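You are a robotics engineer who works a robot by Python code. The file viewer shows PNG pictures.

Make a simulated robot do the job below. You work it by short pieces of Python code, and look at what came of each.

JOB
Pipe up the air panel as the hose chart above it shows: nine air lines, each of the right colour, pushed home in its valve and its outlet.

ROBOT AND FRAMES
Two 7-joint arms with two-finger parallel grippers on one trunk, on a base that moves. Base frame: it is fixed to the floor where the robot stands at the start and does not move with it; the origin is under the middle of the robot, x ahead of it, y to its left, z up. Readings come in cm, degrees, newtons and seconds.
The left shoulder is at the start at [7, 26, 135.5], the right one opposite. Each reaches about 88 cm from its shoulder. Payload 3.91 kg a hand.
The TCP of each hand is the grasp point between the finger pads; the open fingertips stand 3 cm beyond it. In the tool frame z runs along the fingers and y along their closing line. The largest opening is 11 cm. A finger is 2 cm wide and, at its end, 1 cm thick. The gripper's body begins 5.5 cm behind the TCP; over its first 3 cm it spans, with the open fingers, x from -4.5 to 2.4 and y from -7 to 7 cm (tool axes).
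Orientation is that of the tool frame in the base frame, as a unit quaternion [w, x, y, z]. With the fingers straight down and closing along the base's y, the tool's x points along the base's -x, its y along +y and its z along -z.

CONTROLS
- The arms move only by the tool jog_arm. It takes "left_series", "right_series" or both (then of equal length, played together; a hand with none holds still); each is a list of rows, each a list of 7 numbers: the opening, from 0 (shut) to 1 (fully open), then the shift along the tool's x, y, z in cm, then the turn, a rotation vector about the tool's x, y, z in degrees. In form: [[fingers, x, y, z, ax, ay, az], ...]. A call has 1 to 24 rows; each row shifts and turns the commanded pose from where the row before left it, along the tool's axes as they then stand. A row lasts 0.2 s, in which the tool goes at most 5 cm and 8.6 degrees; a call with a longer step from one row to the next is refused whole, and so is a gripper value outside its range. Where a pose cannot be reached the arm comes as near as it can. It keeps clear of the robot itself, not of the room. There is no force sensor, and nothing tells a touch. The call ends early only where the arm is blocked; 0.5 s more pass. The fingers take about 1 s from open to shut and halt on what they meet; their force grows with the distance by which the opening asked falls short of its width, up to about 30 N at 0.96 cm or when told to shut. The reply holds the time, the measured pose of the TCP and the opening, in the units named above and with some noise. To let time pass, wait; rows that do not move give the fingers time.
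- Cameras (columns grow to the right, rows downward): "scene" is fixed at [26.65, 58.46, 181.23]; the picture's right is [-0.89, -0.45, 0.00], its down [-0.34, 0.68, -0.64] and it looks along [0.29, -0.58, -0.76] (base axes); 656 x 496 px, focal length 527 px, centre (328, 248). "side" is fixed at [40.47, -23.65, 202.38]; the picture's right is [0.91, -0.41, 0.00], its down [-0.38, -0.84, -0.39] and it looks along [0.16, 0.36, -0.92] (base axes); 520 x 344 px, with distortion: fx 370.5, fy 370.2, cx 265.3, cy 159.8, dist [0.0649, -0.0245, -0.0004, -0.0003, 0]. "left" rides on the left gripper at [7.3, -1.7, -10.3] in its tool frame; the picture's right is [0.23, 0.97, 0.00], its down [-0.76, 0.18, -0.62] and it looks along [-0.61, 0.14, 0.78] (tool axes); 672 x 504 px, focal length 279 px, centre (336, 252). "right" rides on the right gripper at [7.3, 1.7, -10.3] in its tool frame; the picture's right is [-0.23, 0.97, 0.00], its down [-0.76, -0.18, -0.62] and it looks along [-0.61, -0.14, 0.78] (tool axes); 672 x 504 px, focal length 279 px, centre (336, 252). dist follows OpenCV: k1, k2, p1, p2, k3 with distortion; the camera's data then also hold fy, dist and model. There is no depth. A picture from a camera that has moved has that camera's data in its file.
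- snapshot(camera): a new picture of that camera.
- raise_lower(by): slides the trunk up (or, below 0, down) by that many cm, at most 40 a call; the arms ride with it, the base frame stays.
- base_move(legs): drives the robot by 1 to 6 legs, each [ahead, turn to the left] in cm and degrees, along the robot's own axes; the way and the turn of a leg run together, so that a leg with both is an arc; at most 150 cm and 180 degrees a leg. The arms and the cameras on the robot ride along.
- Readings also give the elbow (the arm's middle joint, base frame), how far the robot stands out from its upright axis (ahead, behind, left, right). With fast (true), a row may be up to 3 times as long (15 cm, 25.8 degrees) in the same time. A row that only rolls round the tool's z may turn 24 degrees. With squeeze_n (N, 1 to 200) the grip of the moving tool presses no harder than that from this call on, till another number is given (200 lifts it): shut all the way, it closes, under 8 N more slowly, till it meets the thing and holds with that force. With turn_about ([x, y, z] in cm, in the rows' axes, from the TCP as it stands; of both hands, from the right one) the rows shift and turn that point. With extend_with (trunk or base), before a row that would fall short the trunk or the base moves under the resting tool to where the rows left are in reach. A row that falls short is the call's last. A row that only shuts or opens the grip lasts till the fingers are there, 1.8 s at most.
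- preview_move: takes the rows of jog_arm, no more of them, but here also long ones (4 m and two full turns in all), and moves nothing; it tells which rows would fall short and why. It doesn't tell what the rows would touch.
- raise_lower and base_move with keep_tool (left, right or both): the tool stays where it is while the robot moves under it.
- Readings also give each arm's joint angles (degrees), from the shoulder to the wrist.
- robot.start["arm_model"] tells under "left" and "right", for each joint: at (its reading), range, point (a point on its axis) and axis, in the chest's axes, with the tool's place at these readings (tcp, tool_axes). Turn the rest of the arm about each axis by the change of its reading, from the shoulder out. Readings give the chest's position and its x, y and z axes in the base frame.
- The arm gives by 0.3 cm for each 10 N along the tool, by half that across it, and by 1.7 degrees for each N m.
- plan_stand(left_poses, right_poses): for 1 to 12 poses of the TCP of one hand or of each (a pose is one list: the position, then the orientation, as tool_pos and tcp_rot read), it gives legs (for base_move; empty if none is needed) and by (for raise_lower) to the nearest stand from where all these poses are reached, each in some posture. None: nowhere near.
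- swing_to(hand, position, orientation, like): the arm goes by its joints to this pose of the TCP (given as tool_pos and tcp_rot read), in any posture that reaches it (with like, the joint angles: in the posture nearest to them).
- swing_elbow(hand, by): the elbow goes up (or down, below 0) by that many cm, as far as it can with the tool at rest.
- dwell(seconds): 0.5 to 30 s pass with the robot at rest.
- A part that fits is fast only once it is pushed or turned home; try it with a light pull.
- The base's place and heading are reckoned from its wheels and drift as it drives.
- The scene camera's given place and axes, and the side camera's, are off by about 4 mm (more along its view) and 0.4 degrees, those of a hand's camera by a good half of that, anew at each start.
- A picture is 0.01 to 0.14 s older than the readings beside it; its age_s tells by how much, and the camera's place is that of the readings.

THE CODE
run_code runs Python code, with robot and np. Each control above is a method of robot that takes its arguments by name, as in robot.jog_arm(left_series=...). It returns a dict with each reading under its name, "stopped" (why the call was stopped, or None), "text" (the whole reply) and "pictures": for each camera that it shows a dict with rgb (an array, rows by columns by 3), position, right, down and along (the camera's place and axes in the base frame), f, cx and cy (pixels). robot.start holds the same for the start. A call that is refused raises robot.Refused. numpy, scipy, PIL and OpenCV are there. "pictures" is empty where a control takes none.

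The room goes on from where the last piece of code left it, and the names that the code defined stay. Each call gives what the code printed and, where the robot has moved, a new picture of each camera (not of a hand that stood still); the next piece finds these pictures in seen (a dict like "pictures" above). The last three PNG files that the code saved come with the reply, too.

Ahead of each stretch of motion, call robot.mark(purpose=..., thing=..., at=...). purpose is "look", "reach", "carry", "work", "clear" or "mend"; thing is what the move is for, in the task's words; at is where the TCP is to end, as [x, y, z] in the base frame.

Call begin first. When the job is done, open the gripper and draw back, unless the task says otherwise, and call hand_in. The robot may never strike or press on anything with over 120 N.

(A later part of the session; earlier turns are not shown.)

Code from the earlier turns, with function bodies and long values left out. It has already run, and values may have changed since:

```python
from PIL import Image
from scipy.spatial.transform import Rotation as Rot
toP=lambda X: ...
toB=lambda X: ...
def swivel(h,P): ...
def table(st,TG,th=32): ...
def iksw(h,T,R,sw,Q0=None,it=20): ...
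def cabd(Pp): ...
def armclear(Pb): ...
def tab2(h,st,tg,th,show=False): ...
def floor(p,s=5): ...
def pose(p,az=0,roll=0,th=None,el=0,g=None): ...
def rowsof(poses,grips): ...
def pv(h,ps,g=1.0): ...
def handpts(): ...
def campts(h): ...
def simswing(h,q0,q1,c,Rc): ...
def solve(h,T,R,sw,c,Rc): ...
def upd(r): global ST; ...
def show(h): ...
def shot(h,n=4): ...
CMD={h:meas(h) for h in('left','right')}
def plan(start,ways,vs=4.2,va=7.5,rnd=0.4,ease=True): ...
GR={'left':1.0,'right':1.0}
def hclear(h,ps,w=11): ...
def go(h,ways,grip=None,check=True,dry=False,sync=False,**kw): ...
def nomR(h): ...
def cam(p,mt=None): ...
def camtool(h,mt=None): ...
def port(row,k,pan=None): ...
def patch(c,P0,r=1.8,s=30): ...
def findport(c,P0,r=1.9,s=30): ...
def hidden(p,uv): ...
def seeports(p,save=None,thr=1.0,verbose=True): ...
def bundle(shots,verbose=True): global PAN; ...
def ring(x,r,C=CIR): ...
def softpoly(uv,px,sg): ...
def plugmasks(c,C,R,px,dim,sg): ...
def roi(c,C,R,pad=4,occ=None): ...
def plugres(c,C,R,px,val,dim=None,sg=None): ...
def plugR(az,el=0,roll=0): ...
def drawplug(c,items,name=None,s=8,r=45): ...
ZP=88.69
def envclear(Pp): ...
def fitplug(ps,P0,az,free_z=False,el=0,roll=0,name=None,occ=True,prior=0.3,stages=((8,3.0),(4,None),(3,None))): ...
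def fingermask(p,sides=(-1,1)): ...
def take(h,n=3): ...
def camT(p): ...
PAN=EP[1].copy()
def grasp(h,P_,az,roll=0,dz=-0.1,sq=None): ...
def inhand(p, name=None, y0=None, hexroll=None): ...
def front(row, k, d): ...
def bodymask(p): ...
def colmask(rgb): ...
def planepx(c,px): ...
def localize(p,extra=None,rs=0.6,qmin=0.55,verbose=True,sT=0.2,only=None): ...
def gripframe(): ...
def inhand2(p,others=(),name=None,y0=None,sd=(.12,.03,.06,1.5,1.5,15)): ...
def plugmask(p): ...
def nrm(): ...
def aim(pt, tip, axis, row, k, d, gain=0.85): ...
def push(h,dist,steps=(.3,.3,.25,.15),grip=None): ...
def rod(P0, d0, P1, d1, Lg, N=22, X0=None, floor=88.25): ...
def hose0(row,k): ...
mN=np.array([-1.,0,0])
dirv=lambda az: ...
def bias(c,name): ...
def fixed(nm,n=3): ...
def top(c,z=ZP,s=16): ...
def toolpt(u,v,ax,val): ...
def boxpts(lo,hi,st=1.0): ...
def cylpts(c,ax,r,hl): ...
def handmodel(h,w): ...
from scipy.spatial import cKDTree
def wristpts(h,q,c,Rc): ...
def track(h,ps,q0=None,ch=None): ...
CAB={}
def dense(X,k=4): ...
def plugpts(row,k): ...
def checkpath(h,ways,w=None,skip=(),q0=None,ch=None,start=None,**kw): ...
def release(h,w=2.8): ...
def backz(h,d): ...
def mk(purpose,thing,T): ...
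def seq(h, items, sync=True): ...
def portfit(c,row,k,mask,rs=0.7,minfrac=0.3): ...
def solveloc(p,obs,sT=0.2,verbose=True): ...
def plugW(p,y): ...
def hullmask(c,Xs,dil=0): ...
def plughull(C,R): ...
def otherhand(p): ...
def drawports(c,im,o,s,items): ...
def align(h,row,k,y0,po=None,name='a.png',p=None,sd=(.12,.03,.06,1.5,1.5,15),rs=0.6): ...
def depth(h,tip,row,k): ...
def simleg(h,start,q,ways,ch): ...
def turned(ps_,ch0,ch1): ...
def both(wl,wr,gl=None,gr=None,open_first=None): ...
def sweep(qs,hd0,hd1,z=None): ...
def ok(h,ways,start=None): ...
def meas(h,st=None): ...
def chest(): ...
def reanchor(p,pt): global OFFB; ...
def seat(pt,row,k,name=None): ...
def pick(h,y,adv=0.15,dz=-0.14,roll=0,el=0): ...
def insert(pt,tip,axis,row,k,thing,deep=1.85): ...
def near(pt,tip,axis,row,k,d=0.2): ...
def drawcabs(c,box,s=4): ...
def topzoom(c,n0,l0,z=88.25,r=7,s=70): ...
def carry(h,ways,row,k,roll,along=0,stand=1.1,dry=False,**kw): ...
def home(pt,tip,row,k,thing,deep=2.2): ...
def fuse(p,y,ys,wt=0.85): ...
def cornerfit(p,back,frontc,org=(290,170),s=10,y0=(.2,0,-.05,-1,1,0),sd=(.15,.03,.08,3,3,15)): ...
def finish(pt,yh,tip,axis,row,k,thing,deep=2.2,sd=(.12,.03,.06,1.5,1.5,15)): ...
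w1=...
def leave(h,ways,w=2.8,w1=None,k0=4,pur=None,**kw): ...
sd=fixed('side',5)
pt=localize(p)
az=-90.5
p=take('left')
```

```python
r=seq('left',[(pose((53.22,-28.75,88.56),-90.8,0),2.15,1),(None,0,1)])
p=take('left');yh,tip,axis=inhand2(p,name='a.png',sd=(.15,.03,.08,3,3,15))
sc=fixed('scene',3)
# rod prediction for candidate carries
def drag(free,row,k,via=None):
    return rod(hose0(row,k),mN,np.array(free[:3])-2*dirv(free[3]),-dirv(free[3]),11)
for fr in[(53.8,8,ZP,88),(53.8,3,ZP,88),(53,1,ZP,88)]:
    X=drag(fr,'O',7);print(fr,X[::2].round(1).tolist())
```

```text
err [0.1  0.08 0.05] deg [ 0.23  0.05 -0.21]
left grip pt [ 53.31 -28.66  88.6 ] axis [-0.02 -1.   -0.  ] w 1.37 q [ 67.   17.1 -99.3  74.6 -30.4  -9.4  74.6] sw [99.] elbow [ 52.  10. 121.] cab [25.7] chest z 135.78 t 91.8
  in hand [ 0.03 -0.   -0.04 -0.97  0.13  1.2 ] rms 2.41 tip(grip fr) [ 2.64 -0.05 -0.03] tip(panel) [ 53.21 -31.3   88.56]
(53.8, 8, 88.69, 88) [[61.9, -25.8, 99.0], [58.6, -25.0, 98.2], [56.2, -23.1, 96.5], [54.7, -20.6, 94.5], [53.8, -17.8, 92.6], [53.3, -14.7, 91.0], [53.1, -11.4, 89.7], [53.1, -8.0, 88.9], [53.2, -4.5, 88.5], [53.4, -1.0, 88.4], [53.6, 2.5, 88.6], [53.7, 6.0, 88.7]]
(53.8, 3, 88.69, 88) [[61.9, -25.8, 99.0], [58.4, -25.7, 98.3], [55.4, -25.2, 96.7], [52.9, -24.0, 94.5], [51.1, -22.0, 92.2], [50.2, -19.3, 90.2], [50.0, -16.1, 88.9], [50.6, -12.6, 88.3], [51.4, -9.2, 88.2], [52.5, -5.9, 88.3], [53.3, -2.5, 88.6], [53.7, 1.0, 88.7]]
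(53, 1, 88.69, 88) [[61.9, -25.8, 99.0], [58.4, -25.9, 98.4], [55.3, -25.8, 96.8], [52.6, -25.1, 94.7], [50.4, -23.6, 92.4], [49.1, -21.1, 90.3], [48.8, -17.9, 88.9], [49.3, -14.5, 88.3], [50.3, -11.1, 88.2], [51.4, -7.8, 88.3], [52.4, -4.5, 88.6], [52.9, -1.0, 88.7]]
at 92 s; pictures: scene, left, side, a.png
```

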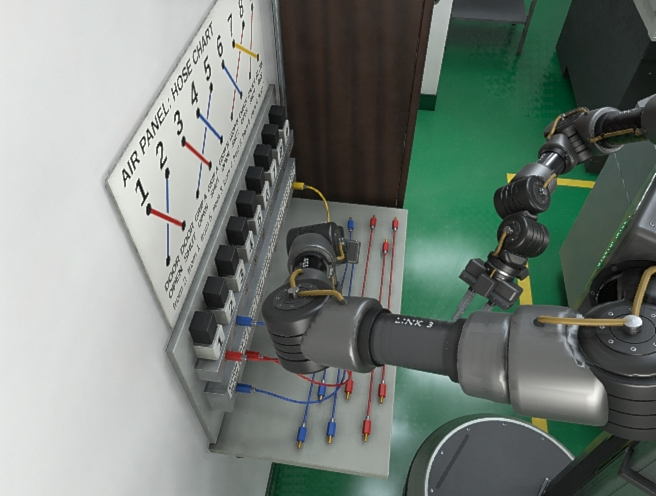

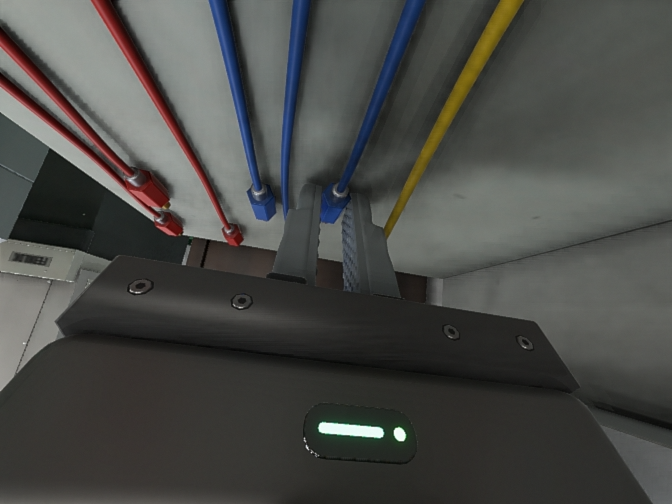

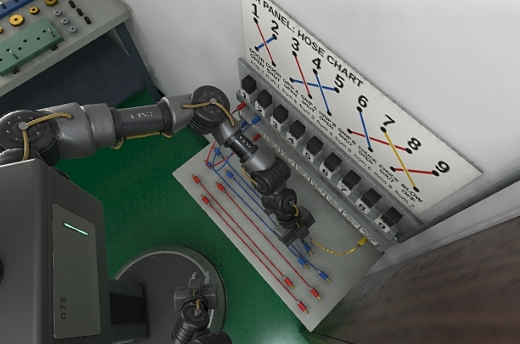

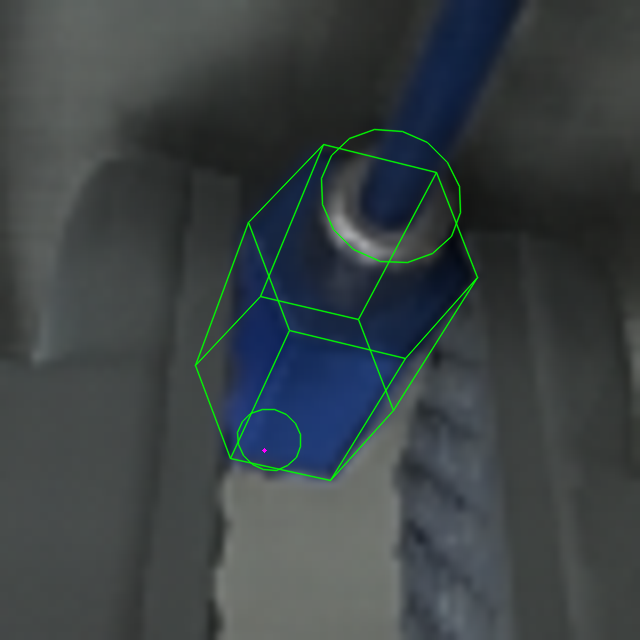

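```python
def chat(hd,z=136.):
    c,Rc=chest();return np.array([c[0],c[1],z]),Rot.from_euler('z',hd+18,degrees=True).as_matrix()
print(chest())
def handclear(h,ps_,w=2.4,skip=()):
    T,R=ps_;hm=handmodel(h,w);out={}
    for k,v in hm.items():
        X=toP(T+v@R.T)
        for o,C in CAB.items():
            if o in skip: continue
            d=cKDTree(dense(C)).query(X)[0].min()-.2
            if d<3: out[o+'-'+k]=round(d,1)
    return out
def bestq(h,ps_,ch):
    out=[]
    for sw in range(20,130,15):
        q,mg=solve(h,ps_[0],ps_[1],sw,*ch);out.append((sw,int(mg) if np.isfinite(mg) else -99))
    return out
for l_ in(8.5,6,3):
    a=pose((54,l_,ZP),88,0);print(l_,handclear('right',a),bestq('right',a,chat(-16)))
```

```text
(array([ -0.03,   0.46, 135.78]), array([[ 0.98,  0.18, -0.  ],
       [-0.18,  0.98,  0.  ],
       [ 0.  ,  0.  ,  1.  ]]))
8.5 {'L0-fing': np.float64(1.5), 'L1-hous': np.float64(2.4), 'L0-hous': np.float64(0.1)} [(20, -2), (35, -1), (50, 0), (65, 0), (80, 0), (95, 0), (110, 5), (125, 4)]
6 {'L0-hous': np.float64(2.2)} [(20, 0), (35, 1), (50, 2), (65, 3), (80, 4), (95, 7), (110, 9), (125, 7)]
3 {} [(20, 2), (35, 4), (50, 6), (65, 8), (80, 10), (95, 13), (110, 13), (125, 11)]
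at 92 s; pictures: none, as the robot has not moved
```

```python
wc=[pose((53,-29.3,95),-88,2),pose((56.5,-36,101.5),-62,14),pose((56,-29,100.5),-20,34)]
for roll in(42,48):
    q,_=checkpath('left',wc+[pose(front('O',7,3.8),PAN[3],roll),pose(front('O',7,-1.5),PAN[3],roll)],w=1.4)
print(ok('left',wc+[pose(front('O',7,3.8),PAN[3],44),pose(front('O',7,-1.5),PAN[3],44)]))
```

```text
env-fing     [2.2 6.1 8.1 8.  7.3 6.9 6.8 6.9 7.  7.2 7.4 7.4 7.1 6.5 5.7 2.1 0.2]
   L2-fing      [-0.1  1.6  2.5  2.9  3.2  3.6  4.   4.4  4.9  5.4  5.8  6.2  6.6  6.9  7.4  9.6 10.6]
   L0-elbow     [5.5 7.2 8.1 8.7 9.2 9.1 8.2 6.8 5.5 4.4 3.4 2.8 2.  2.  1.7 2.2 2.4]
  rows 17 margin [41 42 40 38 36 36 37 39 40 38 33 29 26 25 24 24 25] j [2 2 2 2 2 2 2 2 2 7 7 7 7 7 7 7 7] q end [ 58.  23. -81.  92. -18. -59. 147.] sw [77.]
   env-fing     [2.2 6.2 8.2 7.9 7.2 6.9 6.8 6.9 7.  7.2 7.4 7.4 7.  6.4 5.8 2.1 0.2]
   L2-fing      [-0.1  1.7  2.6  2.9  3.2  3.6  4.   4.5  5.   5.5  5.9  6.3  6.7  6.9  7.2  9.6 10.7]
   L0-elbow     [5.5 7.3 8.1 8.7 9.3 9.  8.1 6.6 5.3 4.2 3.3 2.4 2.2 2.1 2.7 3.1 3.1]
  rows 17 margin [41 42 40 38 36 36 37 39 41 37 32 28 28 29 31 30 29] j [2 2 2 2 2 2 2 2 2 7 7 7 7 7 7 7 7] q end [ 57.  25. -84.  93.  -5. -55. 143.] sw [77.]
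True
at 92 s; pictures: scene, side
```

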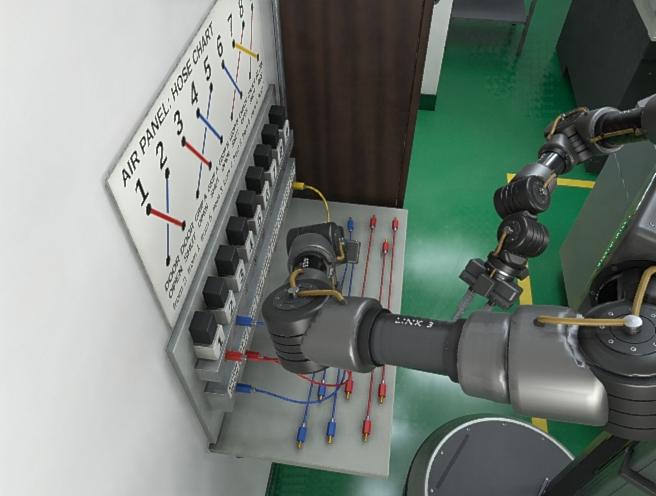

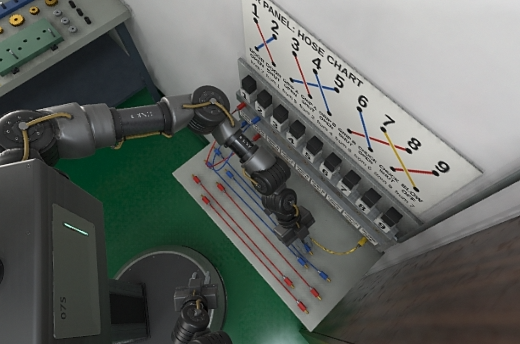

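```python
mk('carry','blue air line to outlet CHUCK OPEN',pose(front('O',7,1.15),PAN[3],45)[0])
r=carry('left',wc,'O',7,45,along=.05)
if r is not None:
    pt,yh,tip,axis=align('left','O',7,[.03,0,-.04,-.8,0,0])
```

```text
err [-0.18  0.14 -0.32]
left grip pt [ 61.13 -25.66  98.66] axis [ 1.    0.01 -0.  ] w 1.37 q [ 56.2  24.1 -84.1  96.2  -8.9 -61.3 143.9] sw [76.] elbow [ 51.  16. 117.] cab [27.4] chest z 136.01 t 96.1
  in hand [ 0.13 -0.01 -0.07 -1.47 -0.37  1.99] rms 2.51 tip(grip fr) [ 2.74 -0.08 -0.08] tip(panel) [ 63.77 -25.7   98.69]
  target port [ 0.03 -0.02] q0.91 v0.17
  left ['O8', 'V8', 'V9', 'O7'] dT [-0.07  0.02  0.04] sd [0.04 0.02 0.02] dR [ 0.05 -0.01  0.02] px 0.31
  tip - port [-1.27  0.05 -0.3 ] axis [57.29 -0.63  0.74]
at 96 s; pictures: scene, left, side, a.png
```

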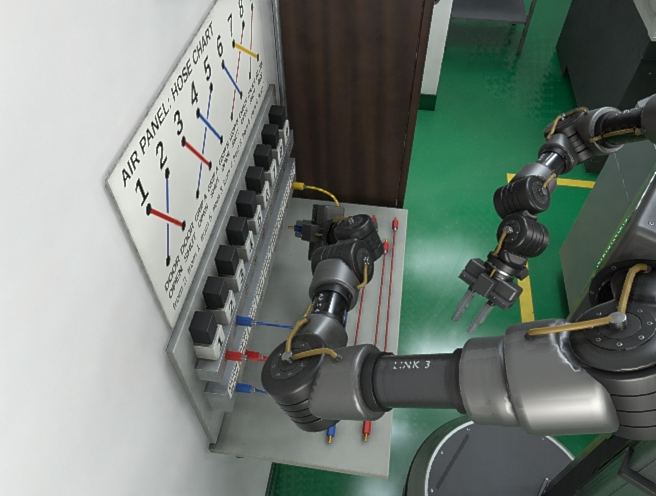

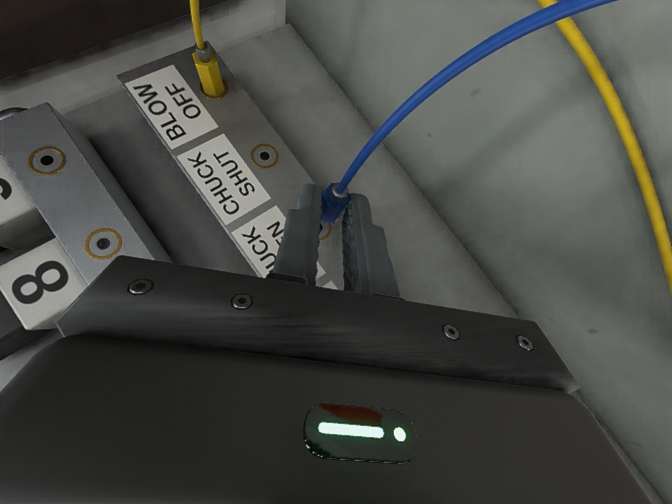

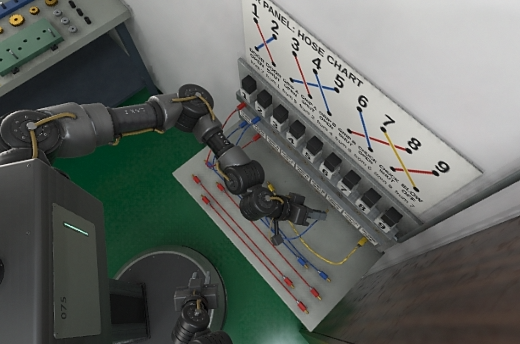

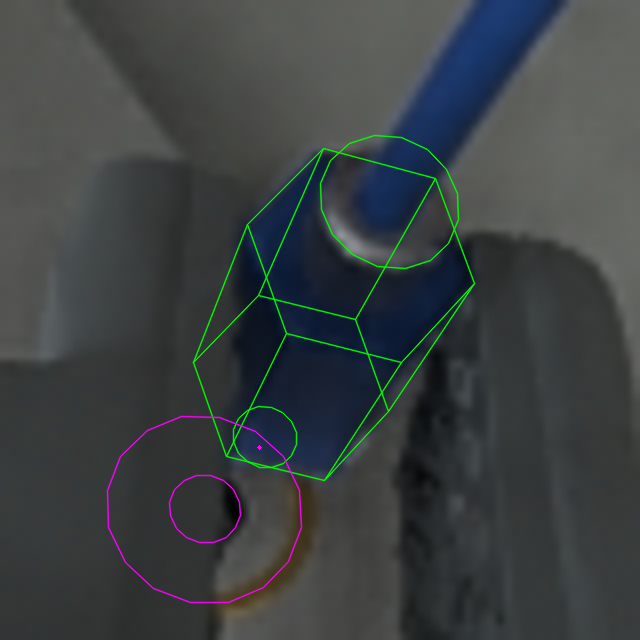

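```python
MID=(.08,.012,.04,.5,1,10)
yh=np.array([.1,0,-.06,-.5,0,0])
pt,y_,tip,axis=align('left','O',7,yh,sd=MID)
p3,tip=finish(pt,yh,tip,axis,'O',7,'blue air line into outlet CHUCK OPEN',sd=MID)
Image.fromarray(seat(p3,'O',9)).save('c.png')
```

```text
in hand [ 0.13 -0.   -0.07 -1.13 -0.47  2.09] rms 2.54 tip(grip fr) [ 2.74 -0.05 -0.09] tip(panel) [ 63.77 -25.69  98.67]
  target port [ 0.03 -0.01] q0.91 v0.17
  left ['O8', 'V8', 'V9', 'O7'] dT [-0.07  0.02  0.04] sd [0.04 0.02 0.02] dR [ 0.04 -0.01  0.03] px 0.31
  tip - port [-1.27  0.06 -0.32] axis [57.3  -0.46  0.43]
err [ 0.07 -0.08 -0.11] deg [-0.14  0.19 -0.05]
left grip pt [ 62.21 -25.85  98.89] axis [ 1.    0.02 -0.01] w 1.37 q [ 55.9  23.9 -81.5  94.7 -11.5 -60.4 144.7] sw [75.] elbow [ 51.  16. 116.] cab [27.1] chest z 136.01 t 96.8
  in hand [ 0.14 -0.   -0.06 -1.33 -0.05  2.59] rms 2.49 tip(grip fr) [ 2.74 -0.06 -0.06] tip(panel) [ 64.91 -25.81  99.01]
  target port [0.   0.01] q0.83 v0.17
  left ['O8', 'V8', 'V9', 'O7'] dT [-0.05  0.06  0.14] sd [0.03 0.02 0.02] dR [ 0.04 -0.    0.06] px 0.13
  tip - port [-0.15 -0.04  0.01] axis [57.3   0.41  0.37]
err [-0.54 -0.06  0.05] deg [-0.13  0.32 -0.61]
left grip pt [ 64.   -25.88  98.92] axis [ 1.    0.01 -0.02] w 1.37 q [ 56.9  24.2 -80.9  91.8 -13.3 -56.6 145.4] sw [76.] elbow [ 51.  16. 117.] cab [27.3] chest z 135.85 t 98.1
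  ports ['O8', 'V8', 'V9'] tip - port (as gripped) [ 1.47 -0.05 -0.03]
err [ 0.45 -0.08  0.02] deg [-0.22 -0.21  0.19]
left grip pt [ 64.   -25.89  98.91] axis [ 1.    0.03 -0.01] w 1.37 q [ 56.8  24.1 -81.8  92.3 -11.4 -57.9 144.7] sw [76.] elbow [ 51.  16. 117.] cab [27.2] chest z 135.85 t 98.9
  ports ['O8', 'V8', 'V9'] tip - port (as gripped) [ 1.46 -0.01 -0.01]
  under the pull the hand moved -0.05 (camera) -0.04 (reading) HELD
  in hand [ 0.17 -0.02 -0.07 -1.96  0.15  1.41] rms 2.78 tip(grip fr) [ 2.78 -0.11 -0.07] tip(panel) [ 66.56 -25.82  99.01]
  seat O9 gap 0.06 [15.42] cost 7.4
at 99 s; pictures: scene, left, side, b.png, a.png, c.png
```

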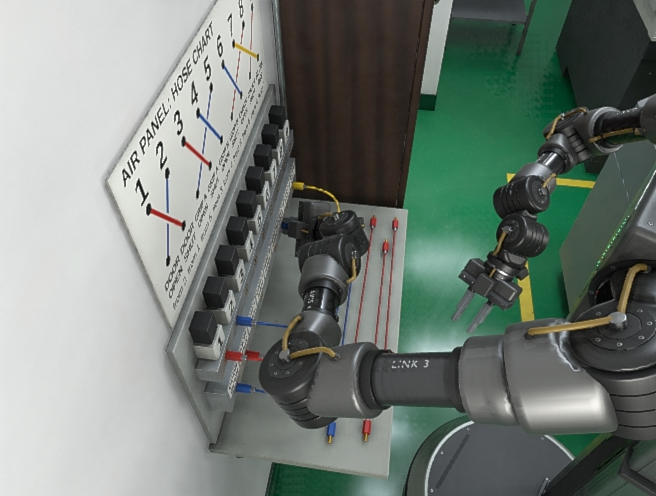

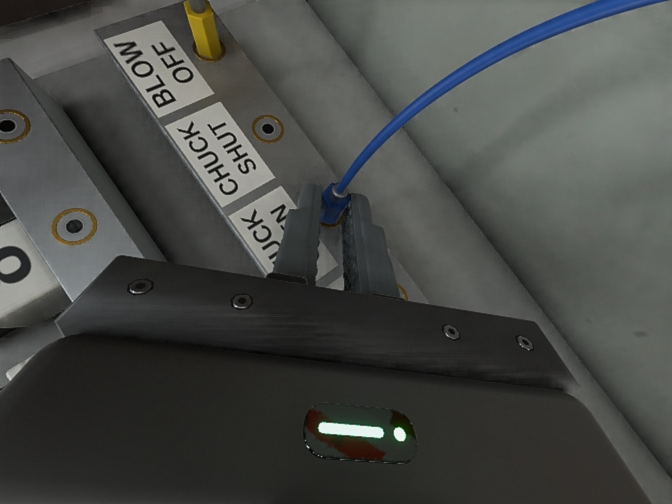

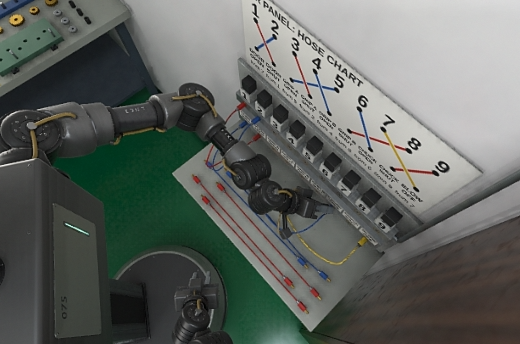

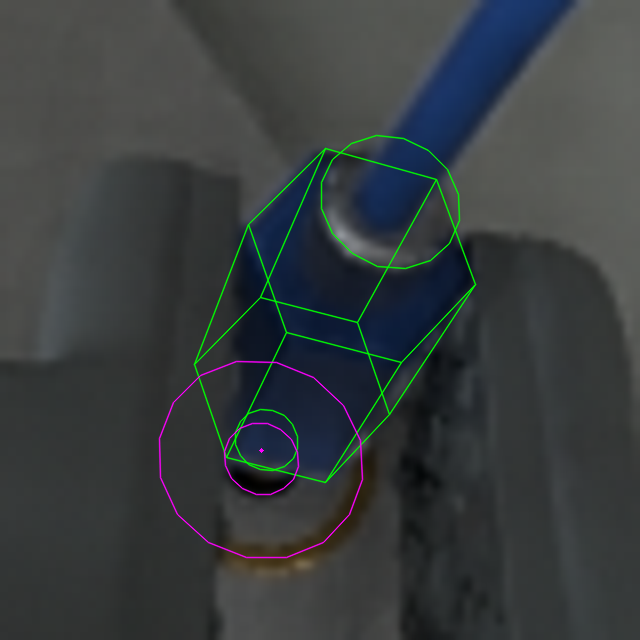

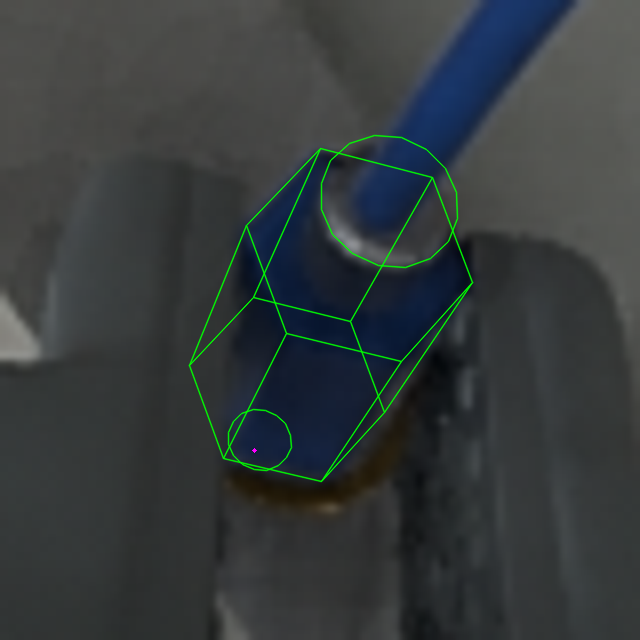

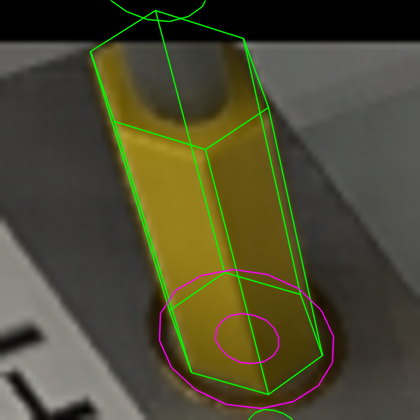

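```python
CAB['L3']=rod(hose0('O',7),mN,np.array([54,3,ZP])-2*dirv(85),-dirv(85),11)
T,R=CMD['left']
w1=[(T-3*R[:,2]+toB([0,0,1.0]),R),pose((54,-27,101.5),-25,30),pose((47.5,-36,96.5),-75,8),pose((46.1,-38.8,90.9),-90,0)]
q,_=checkpath('left',w1,w=2.6,start=CMD['left']);print(ok('left',w1))
for roll in(30,36,42):
    wc=[pose((46.1,-39,93),-86,2),pose((51,-35,99.5),-35,22)]
    print(roll);checkpath('left',wc+[pose(front('O',8,3.8),PAN[3],roll),pose(front('O',8,-1.5),PAN[3],roll)],w=1.4,start=pose((46.1,-39.1,88.6),-90,0),q0=q)
```

```text
L3-fing      [1.3 2.1 2.1 2.3 2.6 3.  3.5 4.3 5.1 5.7 6.6 7.6 8.4 8.7 9.2 9.6]
   O7-fing      [ 1.2  2.9  3.7  4.7  5.9  7.   7.9  8.8  9.8 10.6 11.7 12.7 13.5 13.9 14.7 15.1]
   L0-elbow     [2.9 3.  2.6 2.5 2.5 2.6 3.  3.  3.5 4.1 4.8 6.  7.  7.8 8.6 9.1]
  rows 16 margin [25 24 24 24 26 30 36 41 41 39 37 35 32 30 27 25] j [7 7 7 7 7 7 7 5 2 2 2 2 2 2 2 2] q end [ 67.   2. -96.  68. -35. -17.  81.] sw [93.]
True
30
   env-fing     [ 2.2  4.8  5.5  6.3  7.1  7.8  8.6  9.3  9.8 10.   9.9  8.6  7.2  5.8  2.   0.2]
   L1-elbow     [5.8 6.  5.2 4.8 4.5 4.3 4.  3.7 3.5 3.3 3.1 3.  2.9 2.8 3.1 3.4]
  rows 16 margin [25 27 28 30 31 31 32 32 32 32 31 28 25 22 24 25] j [2 2 2 2 2 2 2 2 2 2 7 7 7 7 7 7] q end [ 61.   8. -72.  74. -37. -62. 147.] sw [72.]
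36
   env-fing     [ 2.2  4.8  5.6  6.3  7.1  7.9  8.7  9.3  9.8 10.   9.8  8.5  7.2  5.9  2.1  0.2]
   L1-elbow     [5.8 5.9 5.2 4.7 4.5 4.3 4.  3.7 3.4 3.3 3.1 2.9 2.9 2.9 3.1 3.4]
   L0-elbow     [9.1 8.7 7.7 6.8 6.1 5.6 5.3 5.  4.7 4.2 3.6 3.2 2.9 2.8 3.  3.2]
  rows 16 margin [25 27 28 30 31 32 32 32 32 33 33 30 28 26 27 27] j [2 2 2 2 2 2 2 2 2 2 7 7 7 7 7 7] q end [ 59.  11. -75.  77. -27. -60. 145.] sw [71.]
42
   env-fing     [ 2.2  4.8  5.6  6.4  7.2  8.   8.8  9.4  9.8 10.   9.6  8.4  7.2  5.9  2.1  0.2]
   L1-elbow     [5.8 5.9 5.2 4.7 4.4 4.2 3.9 3.6 3.4 3.3 3.2 3.5 3.8 3.9 4.  4. ]
   L0-elbow     [9.1 8.7 7.6 6.7 6.1 5.6 5.3 4.9 4.3 3.5 2.7 2.1 1.9 1.6 1.8 2.1]
  rows 16 margin [25 27 29 30 31 32 32 32 33 34 35 33 32 30 30 30] j [2 2 2 2 2 2 2 2 2 2 7 7 7 7 7 7] q end [ 58.  14. -77.  80. -16. -57. 142.] sw [71.]
at 99 s; pictures: scene, side
```

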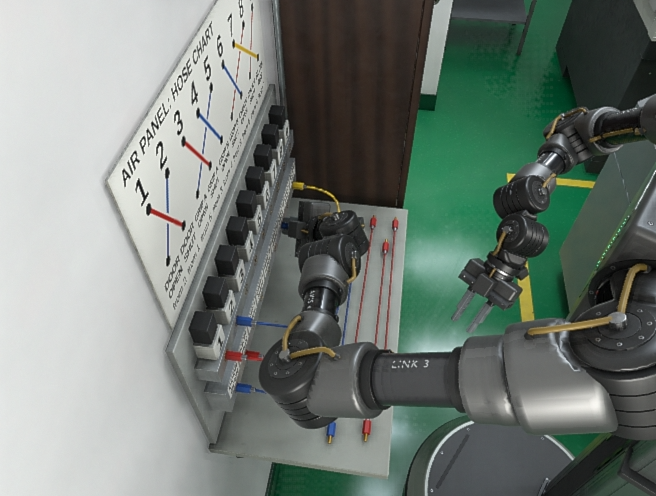

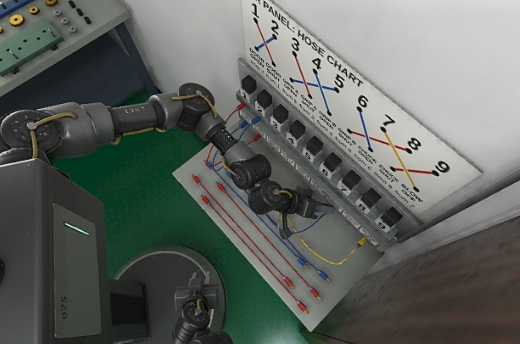

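```python
mk('reach','red air line',pose((46.1,-39.1,88.6),-90,0)[0])
leave('left',w1,w=2.6)
p=take('left');sd=fixed('side',5);sc=fixed('scene',5)
y=fitplug([p],(46.1,-38.8,ZP),-90,name='a.png')
yf=fitplug([p],y[:3],y[3],free_z=True,prior=3)
ys=fitplug([sd],(46.1,-39.1,ZP),-90,stages=((4,1.5),(3,.8)))
y=fuse(p,y,ys)
Image.fromarray(top(sd).astype(np.uint8)).save('b.png');Image.fromarray(top(sc).astype(np.uint8)).save('c.png')
```

```text
err [-0.05  0.02 -0.13]
left grip pt [ 46.06 -38.78  90.77] axis [-0. -1.  0.] w 2.56 q [ 66.5   2.1 -95.7  67.8 -34.8 -16.7  79.7] sw [92.] elbow [ 48.   1. 121.] cab [15.8] chest z 135.96 t 103.1
plug [ 46.2  -38.65  88.69 -90.13   0.     0.  ] rms 3.99
plug [ 46.28 -39.5   88.22 -90.76   1.93  -0.23] rms 3.11
plug [ 46.14 -39.2   88.69 -90.66   0.     0.  ] rms 2.37
fused [ 46.26 -39.12  88.42 -90.13   0.     0.  ]
at 103 s; pictures: scene, left, side, a.png, b.png, c.png
```

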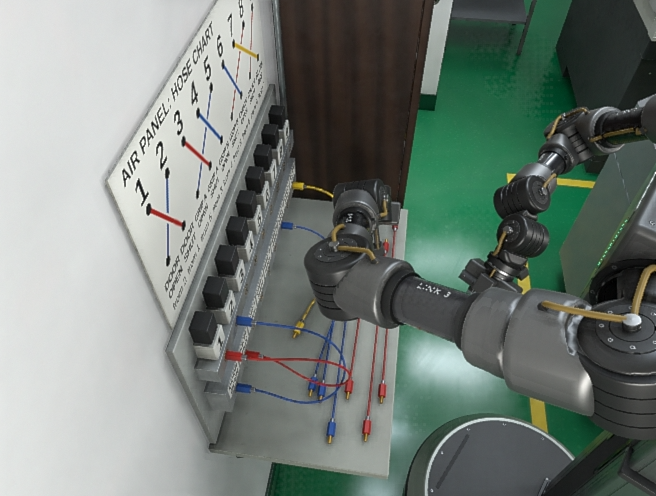

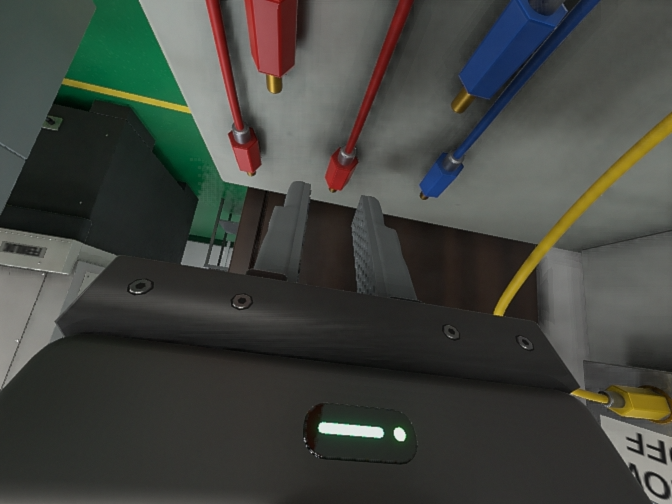

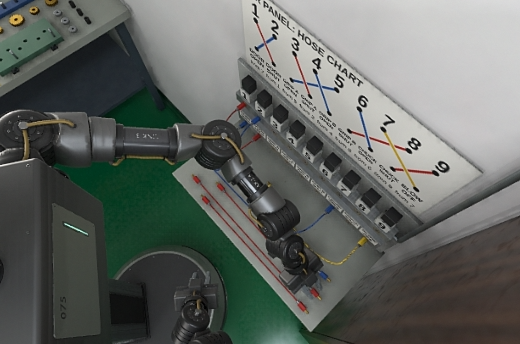

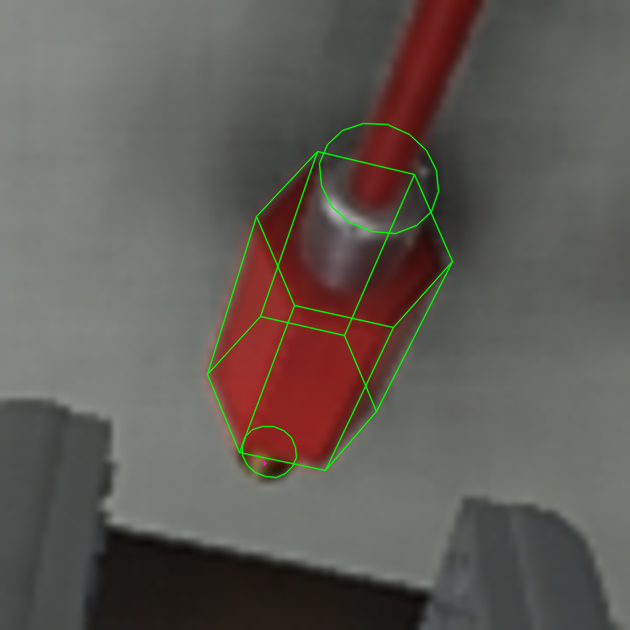

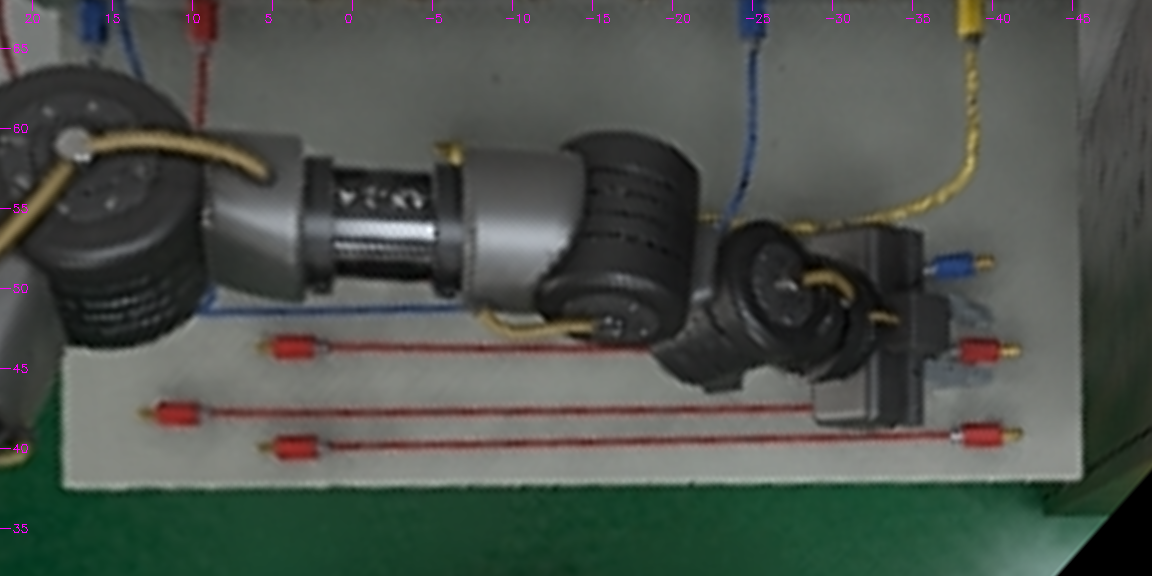

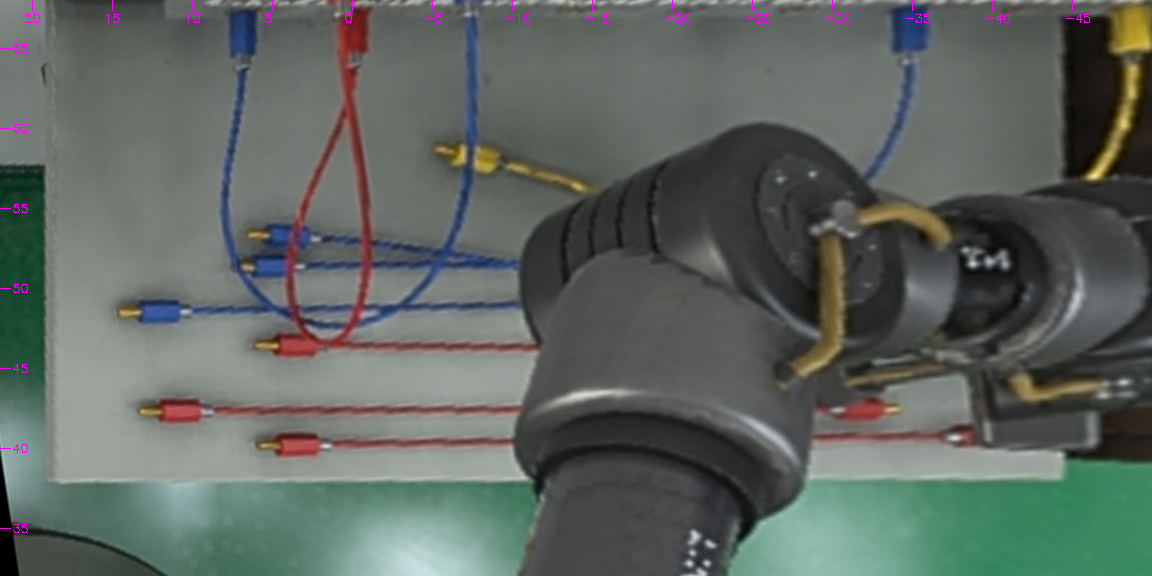

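```python
yh=pick('left',y,adv=0.0,dz=-0.02)
sc=fixed('scene',5)
y3=fitplug([sc],(53.3,3.9,ZP),86);y4=fitplug([sc],(51.4,4.9,ZP),90);y2=fitplug([sc],(58.2,-7.9,ZP),77)
CAB['L3']=rod(hose0('O',7),mN,y3[:3]-2*dirv(y3[3]),-dirv(y3[3]),11);CAB['L2']=rod(hose0('O',9),mN,y2[:3]-2*dirv(y2[3]),-dirv(y2[3]),11)
print(CAB['L3'][::2].round(1).tolist());print(CAB['L2'][::2].round(1).tolist())
sd=fixed('side',5)
Image.fromarray(drawcabs(sd,(180,90,400,330),5).astype(np.uint8)).save('b.png')
```

```text
err [-0.12  0.23  0.13] deg [-0.27  0.01  0.04]
left grip pt [ 46.14 -38.9   88.54] axis [-0. -1.  0.] w 1.36 q [ 65.    0.7 -97.8  63.3 -31.6 -14.3  77.9] sw [93.] elbow [ 47.   1. 120.] cab [15.4] chest z 135.92 t 104.6
  in hand [ 0.12  0.01 -0.07  0.15  0.53  0.22] rms 3.05 tip(grip fr) [ 2.73  0.01 -0.04] tip(panel) [ 46.15 -41.63  88.51]
plug [53.23  4.03 88.69 86.19  0.    0.  ] rms 10.67
plug [51.34  5.67 88.69 96.52  0.    0.  ] rms 10.09
plug [58.2  -7.62 88.69 77.48  0.    0.  ] rms 9.93
[[61.9, -25.8, 99.0], [58.4, -25.6, 98.3], [55.5, -24.8, 96.6], [53.1, -23.4, 94.4], [51.5, -21.2, 92.2], [50.5, -18.5, 90.3], [50.3, -15.2, 89.0], [50.5, -11.8, 88.4], [51.2, -8.3, 88.2], [52.0, -4.9, 88.3], [52.7, -1.5, 88.6], [53.1, 2.0, 88.7]]
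[[62.0, -38.1, 99.0], [58.6, -37.8, 98.2], [55.8, -36.7, 96.5], [53.8, -34.9, 94.2], [52.6, -32.5, 92.0], [52.2, -29.5, 90.2], [52.5, -26.2, 88.9], [53.3, -22.9, 88.4], [54.4, -19.5, 88.2], [55.6, -16.3, 88.3], [56.8, -13.0, 88.6], [57.8, -9.6, 88.7]]
at 105 s; pictures: scene, left, side, a.png, b.png
```

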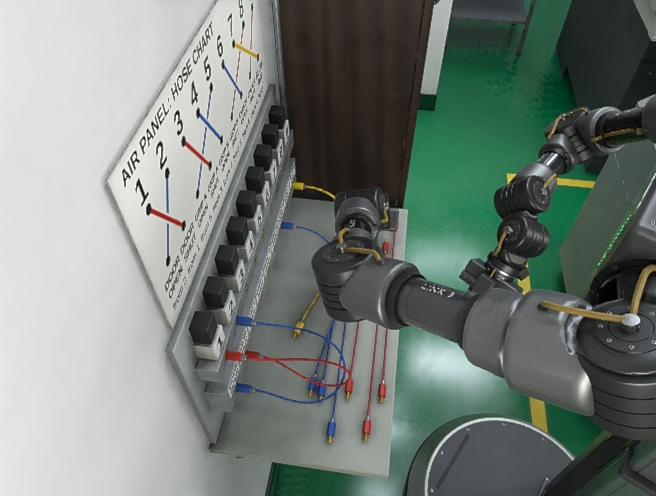

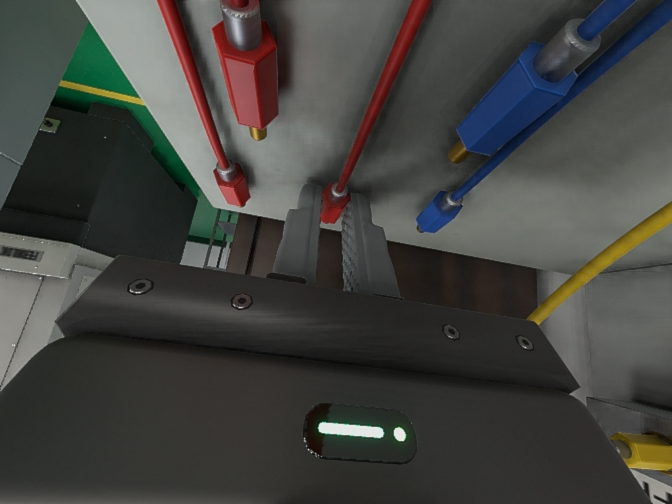

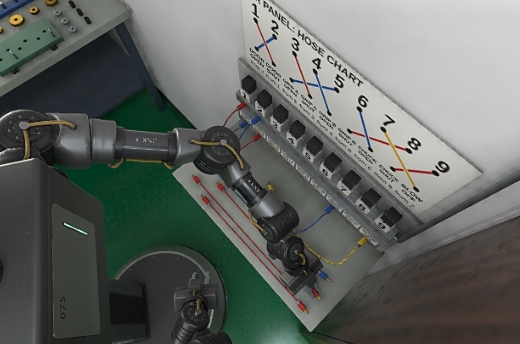

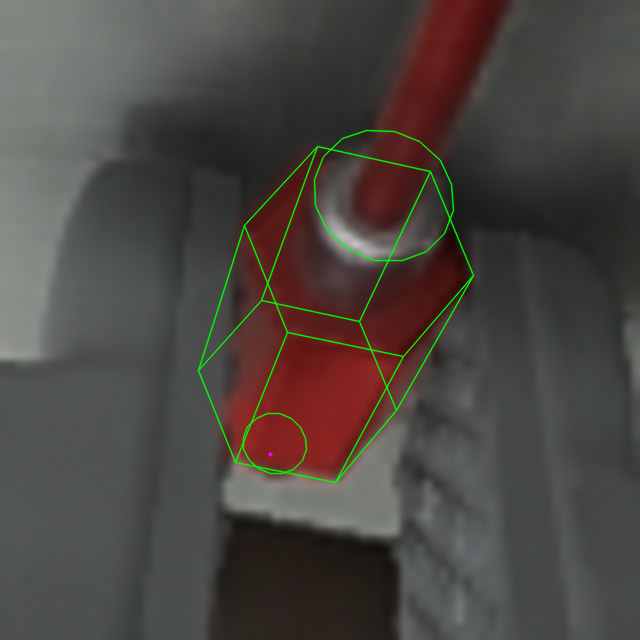

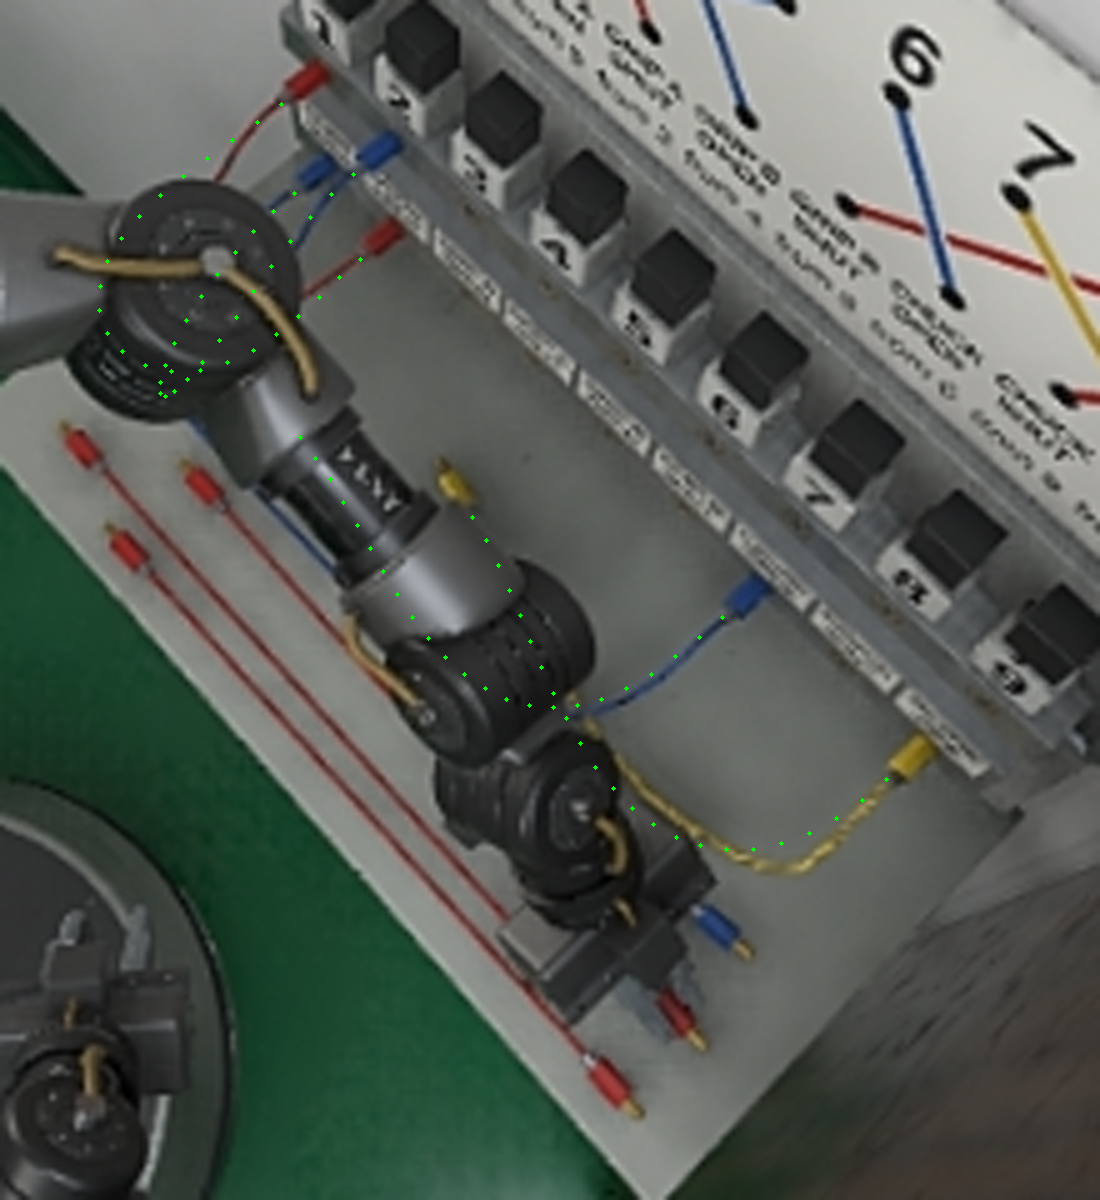

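```python
wc=[pose((45.8,-39.3,93.5),-84,2),pose((46.3,-38,100),-28,24)]
checkpath('left',wc+[pose(front('O',8,3.8),PAN[3],37),pose(front('O',8,-1.5),PAN[3],37)],w=1.4)
mk('carry','red air line to outlet CHUCK SHUT',pose(front('O',8,1.2),PAN[3],37)[0])
r=carry('left',wc,'O',8,37,along=.12)
if r is not None:
    yh=np.array([.12,0,-.07,0,.3,0]);pt,y_,tip,axis=align('left','O',8,yh,sd=MID)
```

```text
env-fing     [ 2.1  5.1  5.8  6.5  7.2  7.9  8.   8.1  8.4  9.1 10.2 10.1  8.9  6.   2.1  0.2]
   L1-elbow     [5.8 6.3 5.7 5.  4.6 4.2 3.9 3.8 3.8 3.6 3.  2.8 2.8 3.  3.4 3.6]
   L0-elbow     [9.2 9.4 8.6 7.9 7.5 7.3 7.3 7.5 7.8 7.5 6.4 4.9 3.7 2.8 2.9 3.2]
  rows 16 margin [25 26 27 27 27 27 27 26 25 26 27 29 27 25 26 27] j [2 2 2 2 2 2 2 2 2 2 2 7 7 7 7 7] q end [ 59.  12. -76.  78. -26. -59. 145.] sw [72.]
err [ 0.14 -0.44  0.07]
left grip pt [ 61.44 -32.41  99.04] axis [ 1.    0.01 -0.  ] w 1.36 q [ 57.9  10.9 -75.3  81.  -26.5 -63.5 145.6] sw [70.] elbow [ 49.   8. 117.] cab [18.9] chest z 135.9 t 108.7
no ports
  in hand [ 0.18 -0.01 -0.06 -1.43  0.04  0.45] rms 3.37 tip(grip fr) [ 2.78 -0.07 -0.06] tip(panel) [ 64.22 -32.48  99.03]
  target port [-0.15 -0.12] q0.93 v0.27
  left ['O8'] dT [0.05 0.15 0.1 ] sd [0.19 0.03 0.07] dR [ 0.   -0.01  0.01] px 0.02
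  tip - port [-0.85 -0.39  0.15] axis [57.29 -0.56  0.77]
at 109 s; pictures: scene, left, side, a.png
```

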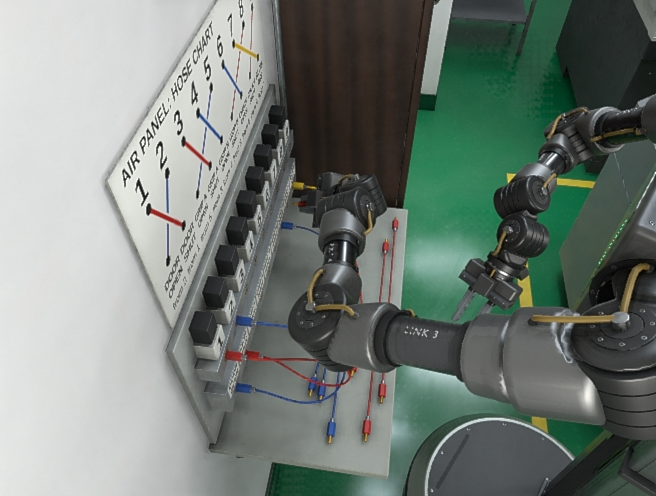

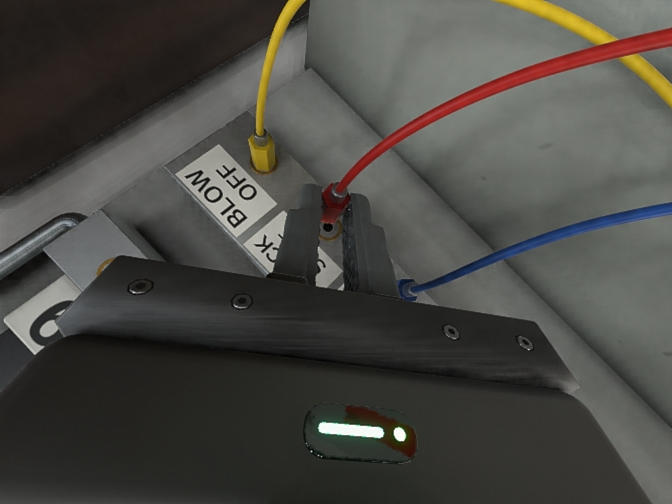

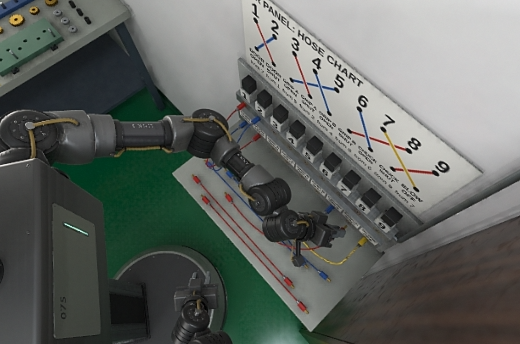

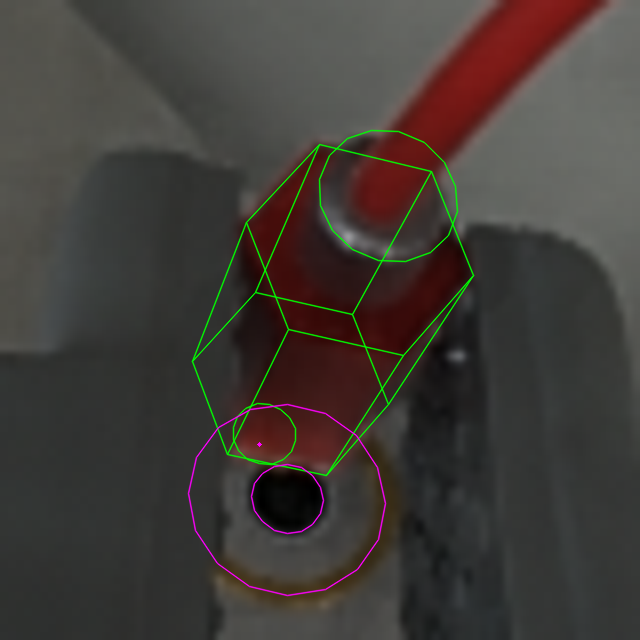

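```python
MID=(.08,.008,.04,.2,1,10);yh=np.array([.15,0,-.065,-.2,.2,0])
pt,y_,tip,axis=align('left','O',8,yh,sd=MID)
p3,tip=finish(pt,yh,tip,axis,'O',8,'red air line into outlet CHUCK SHUT',sd=MID)
```

```text
no ports
  in hand [ 0.13  0.   -0.05 -0.71 -0.31  1.18] rms 3.36 tip(grip fr) [ 2.73 -0.03 -0.06] tip(panel) [ 64.17 -32.45  99.01]
  target port [-0.16 -0.12] q0.93 v0.26
  left ['O8'] dT [0.05 0.15 0.1 ] sd [0.19 0.03 0.07] dR [ 0.   -0.01  0.01] px 0.02
  tip - port [-0.9  -0.35  0.12] axis [57.3  -0.19  0.05]
err [ 0.04  0.08 -0.  ] deg [-0.07 -0.19 -0.09]
left grip pt [ 62.14 -32.01  98.93] axis [1.   0.02 0.  ] w 1.36 q [ 58.4  11.2 -76.   80.3 -26.5 -62.7 146.5] sw [71.] elbow [ 49.   8. 117.] cab [19.1] chest z 136.05 t 109.5
  in hand [ 0.12  0.   -0.05 -0.75 -0.4   1.31] rms 3.28 tip(grip fr) [ 2.73 -0.03 -0.07] tip(panel) [ 64.86 -31.99  98.99]
  target port [-0.01  0.01] q0.87 v0.17
  left ['V9', 'O8'] dT [-0.03  0.06  0.09] sd [0.03 0.02 0.02] dR [ 0.   -0.01 -0.  ] px 0.01
  tip - port [-0.29 -0.03 -0.01] axis [57.3   0.17  0.16]
err [-0.71 -0.    0.06] deg [ 0.25  0.35 -0.59]
left grip pt [ 63.89 -31.98  98.97] axis [ 1.    0.01 -0.01] w 1.36 q [ 59.1  11.5 -75.   77.  -26.6 -59.  144.7] sw [72.] elbow [ 49.   8. 117.] cab [19.2] chest z 136.01 t 110.8
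  ports ['V9'] tip - port (as gripped) [ 1.5  -0.02  0.  ]
err [ 0.25 -0.01  0.02] deg [-0.08 -0.14 -0.11]
left grip pt [ 63.88 -32.    98.96] axis [1.   0.02 0.  ] w 1.36 q [ 59.   11.5 -75.7  77.8 -25.3 -60.1 144.6] sw [72.] elbow [ 50.   8. 117.] cab [19.2] chest z 136.02 t 111.4
  ports ['V9'] tip - port (as gripped) [ 1.49 -0.02 -0.  ]
  under the pull the hand moved -0.04 (camera) -0.04 (reading) HELD
  in hand [ 0.24 -0.04 -0.09 -2.66  0.61  0.17] rms 3.35 tip(grip fr) [ 2.84 -0.16 -0.06] tip(panel) [ 66.73 -32.07  99.07]
at 111 s; pictures: scene, left, side, b.png, a.png
```

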